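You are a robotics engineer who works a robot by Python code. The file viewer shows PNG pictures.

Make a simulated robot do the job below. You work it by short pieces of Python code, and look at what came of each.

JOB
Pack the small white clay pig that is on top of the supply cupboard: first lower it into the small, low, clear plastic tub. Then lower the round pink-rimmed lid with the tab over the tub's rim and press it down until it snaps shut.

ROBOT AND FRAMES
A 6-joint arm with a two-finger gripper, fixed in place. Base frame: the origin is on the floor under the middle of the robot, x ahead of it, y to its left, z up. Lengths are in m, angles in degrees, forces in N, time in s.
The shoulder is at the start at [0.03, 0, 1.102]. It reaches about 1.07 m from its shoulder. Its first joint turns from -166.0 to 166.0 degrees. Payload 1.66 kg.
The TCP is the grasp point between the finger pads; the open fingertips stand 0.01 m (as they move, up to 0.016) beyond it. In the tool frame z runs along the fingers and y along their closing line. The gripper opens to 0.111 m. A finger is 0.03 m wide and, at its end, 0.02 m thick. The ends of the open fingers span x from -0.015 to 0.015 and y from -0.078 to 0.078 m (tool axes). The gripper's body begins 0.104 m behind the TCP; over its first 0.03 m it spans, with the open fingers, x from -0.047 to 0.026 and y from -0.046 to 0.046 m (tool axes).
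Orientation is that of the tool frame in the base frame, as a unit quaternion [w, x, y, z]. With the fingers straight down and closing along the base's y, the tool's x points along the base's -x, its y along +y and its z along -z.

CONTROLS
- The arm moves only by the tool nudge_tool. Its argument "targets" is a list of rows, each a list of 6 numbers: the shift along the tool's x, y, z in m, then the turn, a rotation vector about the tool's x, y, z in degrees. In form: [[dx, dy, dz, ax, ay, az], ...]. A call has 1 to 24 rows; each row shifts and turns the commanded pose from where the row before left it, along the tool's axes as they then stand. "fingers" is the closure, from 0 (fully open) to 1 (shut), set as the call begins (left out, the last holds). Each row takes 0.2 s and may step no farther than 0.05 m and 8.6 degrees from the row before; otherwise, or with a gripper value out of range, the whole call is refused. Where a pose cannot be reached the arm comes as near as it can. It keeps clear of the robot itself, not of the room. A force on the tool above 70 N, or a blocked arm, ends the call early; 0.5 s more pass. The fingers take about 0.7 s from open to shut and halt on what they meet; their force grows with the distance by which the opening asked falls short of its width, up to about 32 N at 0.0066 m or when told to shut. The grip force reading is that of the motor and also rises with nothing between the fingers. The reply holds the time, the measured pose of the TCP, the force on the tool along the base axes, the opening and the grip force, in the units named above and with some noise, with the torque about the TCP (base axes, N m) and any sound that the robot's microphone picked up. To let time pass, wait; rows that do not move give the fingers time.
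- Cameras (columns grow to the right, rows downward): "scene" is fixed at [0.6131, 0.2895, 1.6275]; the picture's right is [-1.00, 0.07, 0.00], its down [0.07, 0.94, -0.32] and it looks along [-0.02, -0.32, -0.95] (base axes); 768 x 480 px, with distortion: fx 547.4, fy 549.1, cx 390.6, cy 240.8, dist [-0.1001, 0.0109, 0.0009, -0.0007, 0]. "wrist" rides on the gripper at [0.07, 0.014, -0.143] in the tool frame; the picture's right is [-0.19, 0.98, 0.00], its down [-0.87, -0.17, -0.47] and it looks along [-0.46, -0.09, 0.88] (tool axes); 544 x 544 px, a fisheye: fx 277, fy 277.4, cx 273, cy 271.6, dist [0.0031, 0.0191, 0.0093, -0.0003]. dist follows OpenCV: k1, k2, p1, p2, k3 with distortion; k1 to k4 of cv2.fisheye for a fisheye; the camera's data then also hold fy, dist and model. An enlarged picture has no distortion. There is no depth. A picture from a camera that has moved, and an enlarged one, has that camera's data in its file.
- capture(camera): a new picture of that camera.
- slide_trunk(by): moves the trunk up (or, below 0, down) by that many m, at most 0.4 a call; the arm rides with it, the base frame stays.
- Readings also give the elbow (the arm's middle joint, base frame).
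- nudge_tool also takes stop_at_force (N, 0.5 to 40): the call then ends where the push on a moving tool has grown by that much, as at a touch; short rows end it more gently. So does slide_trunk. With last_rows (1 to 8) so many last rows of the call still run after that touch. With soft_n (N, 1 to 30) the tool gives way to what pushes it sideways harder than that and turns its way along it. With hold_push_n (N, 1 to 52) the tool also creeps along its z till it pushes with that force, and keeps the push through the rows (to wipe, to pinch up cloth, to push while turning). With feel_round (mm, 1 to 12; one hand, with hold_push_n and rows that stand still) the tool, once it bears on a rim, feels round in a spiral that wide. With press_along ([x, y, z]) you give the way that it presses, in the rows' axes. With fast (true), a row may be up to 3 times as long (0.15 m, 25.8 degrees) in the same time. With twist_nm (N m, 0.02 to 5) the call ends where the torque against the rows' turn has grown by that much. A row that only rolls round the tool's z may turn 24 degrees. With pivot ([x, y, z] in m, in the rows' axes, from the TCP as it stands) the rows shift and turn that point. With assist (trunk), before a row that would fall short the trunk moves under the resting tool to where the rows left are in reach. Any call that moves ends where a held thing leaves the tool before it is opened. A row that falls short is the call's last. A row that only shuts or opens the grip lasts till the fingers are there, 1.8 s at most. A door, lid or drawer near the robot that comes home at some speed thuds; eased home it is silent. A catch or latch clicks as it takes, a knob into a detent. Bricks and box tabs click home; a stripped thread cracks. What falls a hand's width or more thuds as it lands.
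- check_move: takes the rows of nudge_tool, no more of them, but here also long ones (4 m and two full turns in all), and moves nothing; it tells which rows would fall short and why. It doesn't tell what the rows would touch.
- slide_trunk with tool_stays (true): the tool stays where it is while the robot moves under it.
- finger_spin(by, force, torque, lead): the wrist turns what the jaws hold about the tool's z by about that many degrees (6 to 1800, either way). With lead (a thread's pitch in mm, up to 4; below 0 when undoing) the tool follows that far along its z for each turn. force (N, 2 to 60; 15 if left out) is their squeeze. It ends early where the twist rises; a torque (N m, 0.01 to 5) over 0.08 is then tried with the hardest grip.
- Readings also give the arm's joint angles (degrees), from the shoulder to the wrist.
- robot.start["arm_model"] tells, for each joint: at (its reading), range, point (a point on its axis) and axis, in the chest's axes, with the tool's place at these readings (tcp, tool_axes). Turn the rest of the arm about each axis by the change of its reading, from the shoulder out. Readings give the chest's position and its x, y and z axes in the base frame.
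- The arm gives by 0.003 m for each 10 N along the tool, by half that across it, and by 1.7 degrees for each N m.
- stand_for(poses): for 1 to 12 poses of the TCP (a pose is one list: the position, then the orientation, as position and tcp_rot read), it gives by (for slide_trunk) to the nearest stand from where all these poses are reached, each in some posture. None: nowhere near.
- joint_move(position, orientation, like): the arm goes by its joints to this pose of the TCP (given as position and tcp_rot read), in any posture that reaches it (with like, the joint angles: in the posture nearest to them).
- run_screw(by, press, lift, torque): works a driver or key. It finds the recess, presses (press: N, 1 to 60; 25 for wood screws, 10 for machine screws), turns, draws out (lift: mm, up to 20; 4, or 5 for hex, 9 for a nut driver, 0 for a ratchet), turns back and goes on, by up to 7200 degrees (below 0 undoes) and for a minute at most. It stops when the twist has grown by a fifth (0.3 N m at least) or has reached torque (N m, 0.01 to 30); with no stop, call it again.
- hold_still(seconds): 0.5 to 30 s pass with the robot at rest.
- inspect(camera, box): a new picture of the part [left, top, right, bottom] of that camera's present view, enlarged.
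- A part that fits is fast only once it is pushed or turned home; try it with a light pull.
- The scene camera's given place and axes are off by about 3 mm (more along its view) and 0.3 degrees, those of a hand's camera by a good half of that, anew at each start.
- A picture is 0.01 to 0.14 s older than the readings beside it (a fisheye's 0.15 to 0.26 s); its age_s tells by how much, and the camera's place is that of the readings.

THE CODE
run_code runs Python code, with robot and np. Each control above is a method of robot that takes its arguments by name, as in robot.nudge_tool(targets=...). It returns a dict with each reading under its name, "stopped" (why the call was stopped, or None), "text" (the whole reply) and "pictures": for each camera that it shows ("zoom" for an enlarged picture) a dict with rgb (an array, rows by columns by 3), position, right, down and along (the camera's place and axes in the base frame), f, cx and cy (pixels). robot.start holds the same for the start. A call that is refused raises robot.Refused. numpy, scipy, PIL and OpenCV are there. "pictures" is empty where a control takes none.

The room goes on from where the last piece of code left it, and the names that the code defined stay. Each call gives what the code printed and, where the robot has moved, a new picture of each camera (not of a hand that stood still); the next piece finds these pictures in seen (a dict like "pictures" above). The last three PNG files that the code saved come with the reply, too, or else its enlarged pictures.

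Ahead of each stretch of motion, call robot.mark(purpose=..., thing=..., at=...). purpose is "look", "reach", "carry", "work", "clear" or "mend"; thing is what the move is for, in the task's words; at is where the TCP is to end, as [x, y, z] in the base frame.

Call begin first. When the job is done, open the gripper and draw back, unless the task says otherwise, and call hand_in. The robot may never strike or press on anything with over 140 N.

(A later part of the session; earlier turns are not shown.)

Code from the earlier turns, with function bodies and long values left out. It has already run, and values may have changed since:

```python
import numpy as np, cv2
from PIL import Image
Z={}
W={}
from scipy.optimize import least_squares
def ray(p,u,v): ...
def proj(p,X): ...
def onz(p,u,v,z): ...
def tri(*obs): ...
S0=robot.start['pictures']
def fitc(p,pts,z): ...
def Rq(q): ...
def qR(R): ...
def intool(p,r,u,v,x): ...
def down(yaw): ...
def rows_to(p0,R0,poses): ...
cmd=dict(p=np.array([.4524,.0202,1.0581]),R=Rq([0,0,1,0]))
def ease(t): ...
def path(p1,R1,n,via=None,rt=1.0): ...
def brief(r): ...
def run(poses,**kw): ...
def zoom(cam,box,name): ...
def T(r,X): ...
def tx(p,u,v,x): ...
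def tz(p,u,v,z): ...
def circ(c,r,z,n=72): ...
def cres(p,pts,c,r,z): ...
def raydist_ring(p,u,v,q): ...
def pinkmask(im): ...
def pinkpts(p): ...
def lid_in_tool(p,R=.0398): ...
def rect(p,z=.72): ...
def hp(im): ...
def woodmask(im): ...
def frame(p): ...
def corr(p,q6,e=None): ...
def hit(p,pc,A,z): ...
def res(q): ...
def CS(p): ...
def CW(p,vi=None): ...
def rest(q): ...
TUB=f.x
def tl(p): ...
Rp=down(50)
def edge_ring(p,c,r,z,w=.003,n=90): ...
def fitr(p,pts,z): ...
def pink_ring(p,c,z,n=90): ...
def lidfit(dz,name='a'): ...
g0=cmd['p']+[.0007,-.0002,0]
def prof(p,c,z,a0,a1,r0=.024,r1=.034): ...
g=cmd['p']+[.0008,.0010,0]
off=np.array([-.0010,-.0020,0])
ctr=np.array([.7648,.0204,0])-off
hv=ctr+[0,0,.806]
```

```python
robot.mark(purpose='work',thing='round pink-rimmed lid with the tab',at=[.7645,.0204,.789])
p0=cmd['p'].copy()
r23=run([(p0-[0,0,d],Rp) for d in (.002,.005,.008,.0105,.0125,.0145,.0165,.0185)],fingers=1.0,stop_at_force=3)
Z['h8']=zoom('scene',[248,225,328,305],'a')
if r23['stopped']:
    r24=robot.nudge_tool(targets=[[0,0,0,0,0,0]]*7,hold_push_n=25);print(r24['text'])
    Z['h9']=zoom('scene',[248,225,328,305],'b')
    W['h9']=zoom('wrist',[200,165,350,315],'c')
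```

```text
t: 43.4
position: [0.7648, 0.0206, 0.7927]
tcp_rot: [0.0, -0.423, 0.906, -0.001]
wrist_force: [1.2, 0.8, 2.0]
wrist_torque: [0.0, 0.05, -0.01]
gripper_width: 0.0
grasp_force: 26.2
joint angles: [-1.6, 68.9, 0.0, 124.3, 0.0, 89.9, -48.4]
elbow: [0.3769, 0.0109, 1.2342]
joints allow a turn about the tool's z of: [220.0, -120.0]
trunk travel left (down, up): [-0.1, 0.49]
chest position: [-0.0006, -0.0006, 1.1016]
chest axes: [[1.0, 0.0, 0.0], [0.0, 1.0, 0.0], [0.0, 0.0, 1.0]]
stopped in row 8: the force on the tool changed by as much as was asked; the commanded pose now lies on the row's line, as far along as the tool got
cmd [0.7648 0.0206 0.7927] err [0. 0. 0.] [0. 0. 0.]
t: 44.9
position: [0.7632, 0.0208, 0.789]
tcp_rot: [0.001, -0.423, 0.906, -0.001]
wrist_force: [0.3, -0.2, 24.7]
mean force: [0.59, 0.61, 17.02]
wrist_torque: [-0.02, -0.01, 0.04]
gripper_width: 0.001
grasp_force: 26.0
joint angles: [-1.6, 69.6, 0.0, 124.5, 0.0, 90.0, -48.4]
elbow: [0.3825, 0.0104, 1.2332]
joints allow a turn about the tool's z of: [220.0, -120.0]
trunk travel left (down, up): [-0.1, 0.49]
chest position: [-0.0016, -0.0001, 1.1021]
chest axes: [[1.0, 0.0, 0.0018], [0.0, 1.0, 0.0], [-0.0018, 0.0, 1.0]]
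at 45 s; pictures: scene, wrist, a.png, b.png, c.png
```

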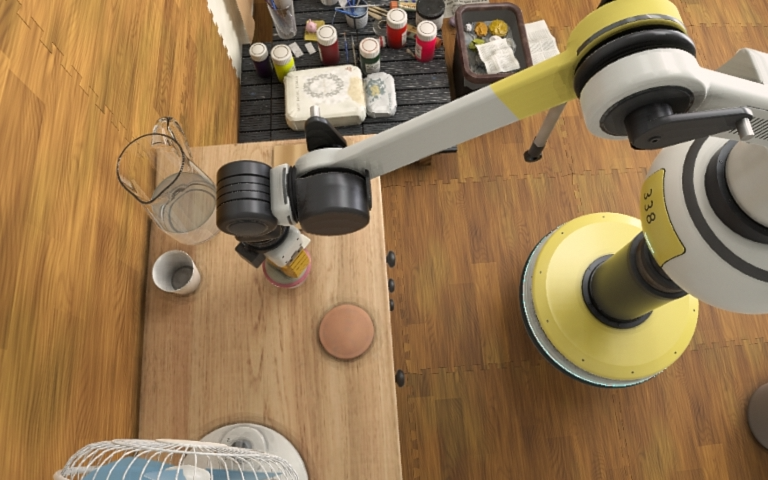

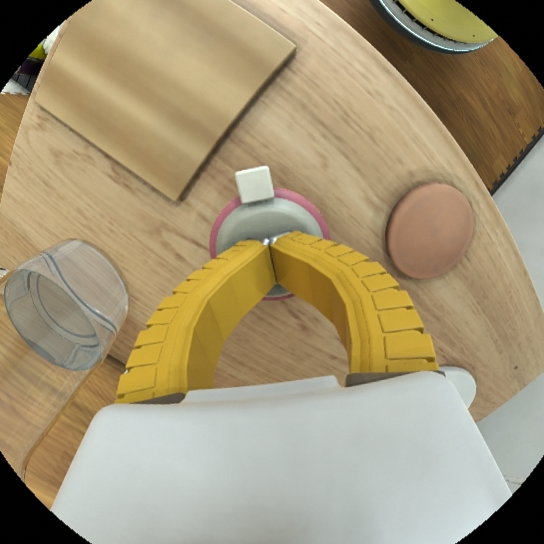

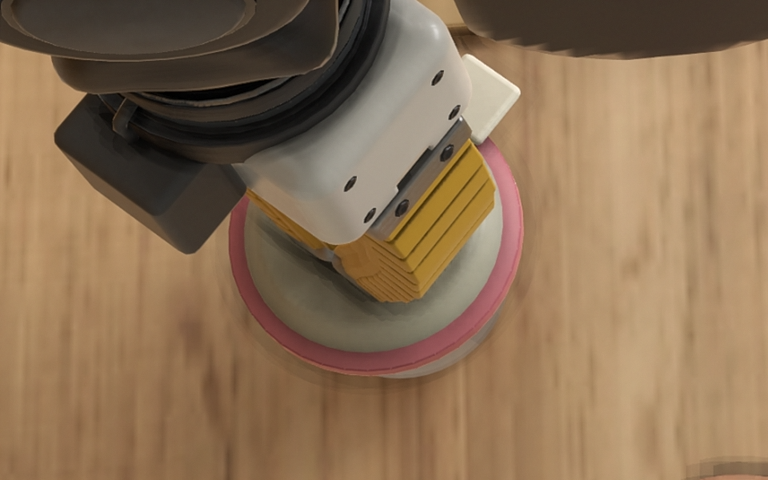

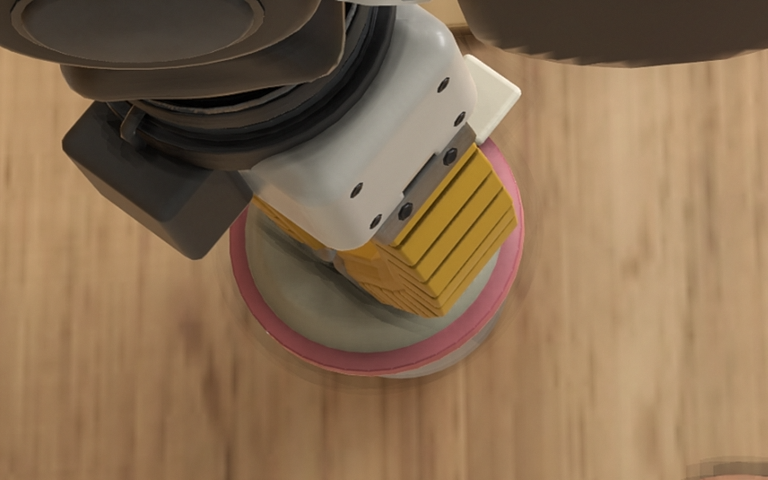

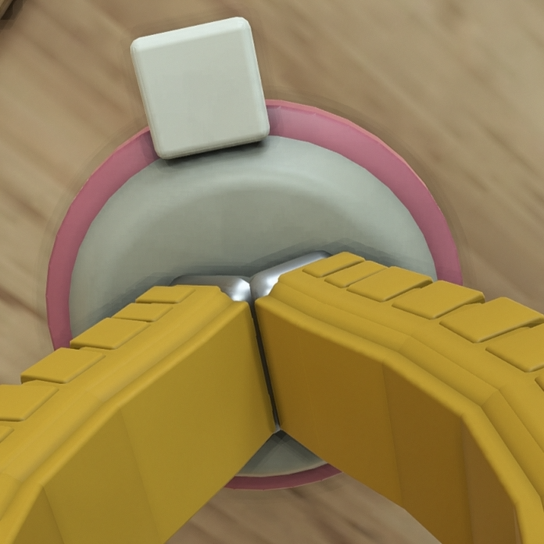

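```python
robot.mark(purpose='clear',thing='round pink-rimmed lid with the tab',at=[.665,-.07,.90])
r25=robot.nudge_tool(targets=[[0,0,-d,0,0,0] for d in (.006,.011,.013)]);print(r25['text'])
cmd['p']=np.array(r25['position']);cmd['R']=Rp
r26=run(path([.665,-.07,.90],Rp,9,via=[cmd['p']+[-.015,-.015,.06]]),fingers=0.0)
Z['end']=lidfit(-.0135,'a')
print([round(prof(CS(Z['end']),[.764,.0204],.7195,a,a+20,.0275,.033)*1000,2) for a in (75,100,125,150)])
pw=robot.capture(camera='wrist')['pictures']['wrist'];u,v=proj(pw,[.7645,.0204,.75])[0]
W['end']=zoom('wrist',[u-45,v-45,u+45,v+45],'b')
```

```text
t: 46.0
position: [0.7652, 0.0186, 0.8087]
tcp_rot: [0.0, -0.423, 0.906, 0.0]
wrist_force: [1.0, 0.4, -0.6]
wrist_torque: [0.02, 0.0, -0.01]
gripper_width: 0.0
grasp_force: 22.4
joint angles: [-1.5, 67.2, 0.0, 123.0, 0.0, 89.9, -48.5]
elbow: [0.3734, 0.0073, 1.2484]
joints allow a turn about the tool's z of: [220.0, -120.0]
trunk travel left (down, up): [-0.1, 0.49]
chest position: [0.0009, 0.0001, 1.1027]
chest axes: [[1.0, 0.0, -0.0002], [0.0, 1.0, 0.0001], [0.0002, -0.0001, 1.0]]
t: 48.2
position: [0.6645, -0.0687, 0.9004]
tcp_rot: [0.003, -0.423, 0.906, -0.001]
wrist_force: [-0.5, -0.6, 0.0]
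wrist_torque: [0.01, 0.02, 0.02]
gripper_width: 0.1104
grasp_force: 0.0
joint angles: [6.2, 45.3, 0.0, 128.6, 0.1, 89.7, -56.4]
elbow: [0.2995, -0.0302, 1.3691]
joints allow a turn about the tool's z of: [220.0, -110.0]
trunk travel left (down, up): [-0.1, 0.49]
chest position: [0.0006, 0.0002, 1.1027]
chest axes: [[1.0, 0.0, 0.0001], [0.0, 1.0, 0.0], [-0.0001, 0.0, 1.0]]
cmd [ 0.665 -0.07   0.9  ] err [-0.0005  0.0013  0.0004] [ 0.0414 -0.36    0.0546]
lid (array([0.7641, 0.02  , 0.0405]), np.float64(0.00011919273224217375)) (array([0.7641, 0.0202, 0.0351]), np.float64(4.808802785970234e-05))
[np.float64(29.34), np.float64(29.23), np.float64(29.32), np.float64(29.59)]
at 48 s; pictures: scene, wrist, a.png, b.png
```

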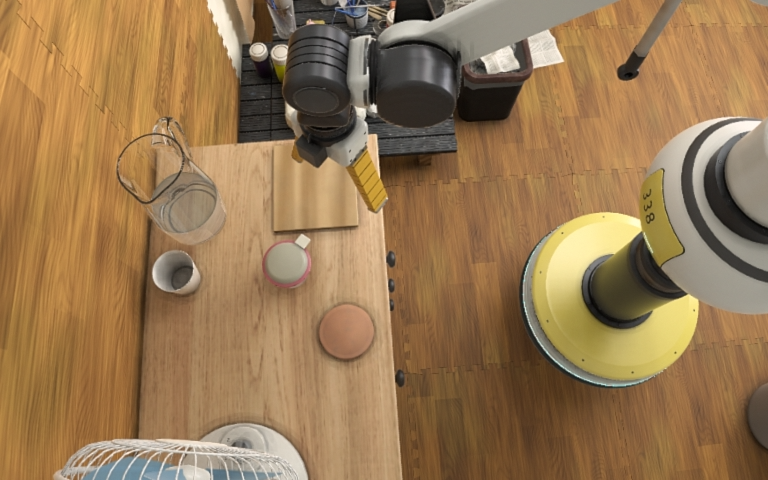

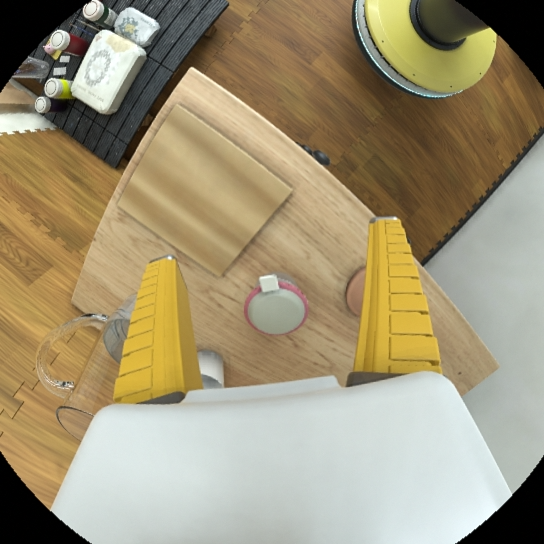

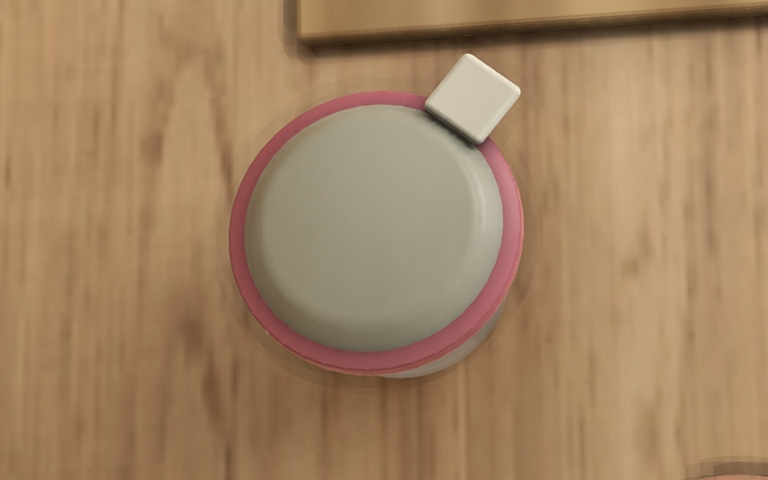

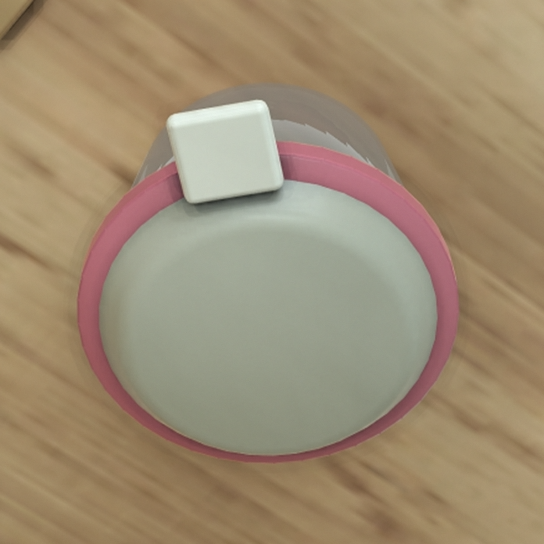

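```python
obs=[]
for p in (CS(Z['end']),CW(W['end'])):
    po,pi_=pink_ring(p,[.7642,.0202],.769);obs.append((p,pi_))
def rr_(q):
    c=q[:3];n=np.array([q[3],q[4],1.]);o=[]
    for p,pts in obs:
        R=[ray(p,u,v) for u,v in pts];O=R[0][0];D=np.array([d for _,d in R]);t=((c-O)@n)/(D@n);o.append(np.linalg.norm(O+D*t[:,None]-c,axis=1)-q[5])
    return np.concatenate(o)
f=least_squares(rr_,[.764,.02,.771,0,0,.0352],loss='cauchy',f_scale=.0002,x_scale=[.001]*3+[.02,.02,.001])
print('centre',f.x[:3],'tilt deg',np.degrees(f.x[3:5]),'r',f.x[5],'lid bottom',f.x[2]-.007,'tub rim',TUB[3])
a=S0['scene']['rgb'];b=seen['scene']['rgb']
Image.fromarray(np.hstack([a[100:480,40:420],b[100:480,40:420]])).resize((1520,760)).save('a.png')
```

```text
centre [0.7641 0.0201 0.7709] tilt deg [-0.3701 -0.4942] r 0.035207077795138327 lid bottom 0.7639020388440717 tub rim 0.7677182161702857
at 48 s; pictures: a.png
```

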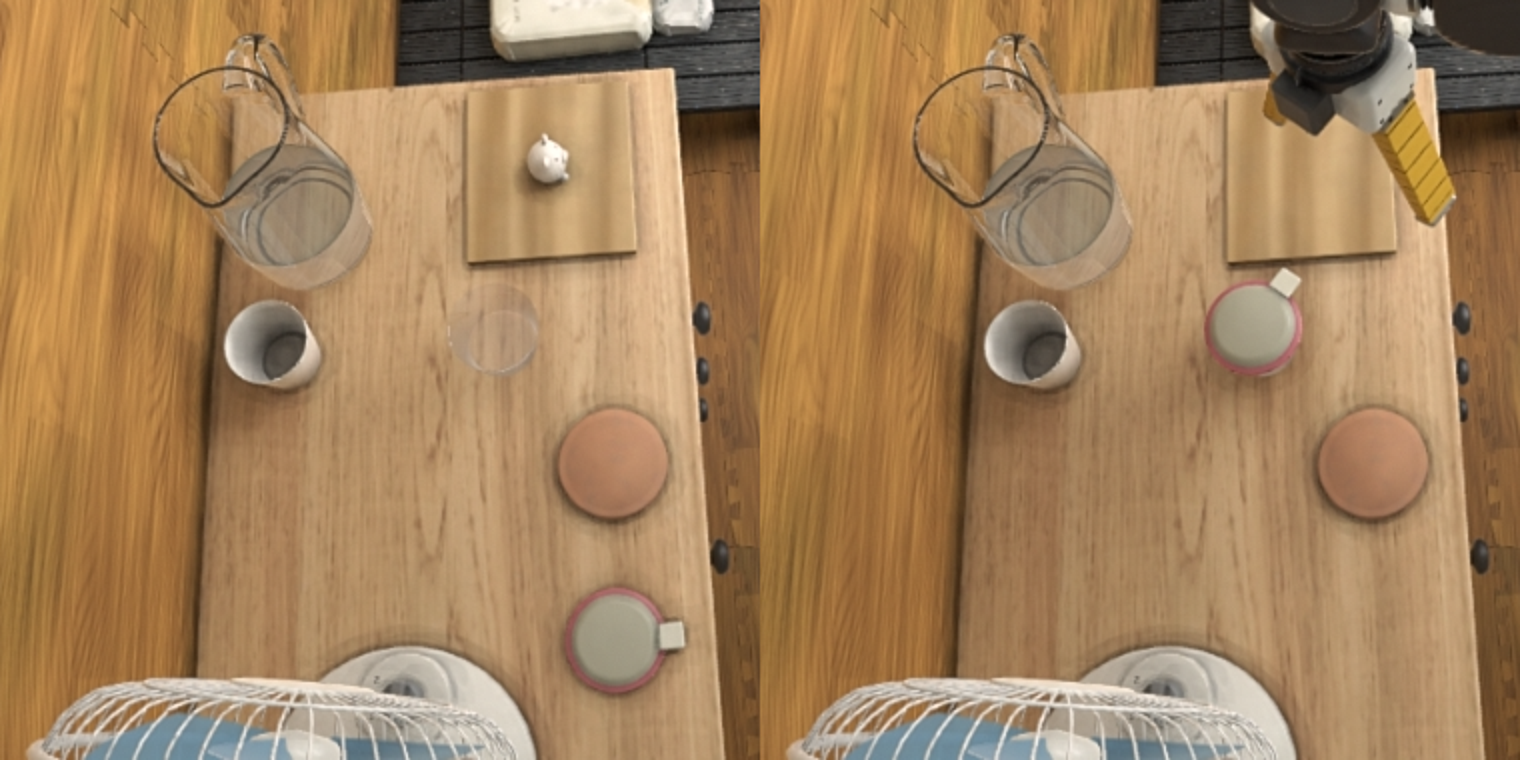

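Request:
hand_in()

```text
Handed in.
```

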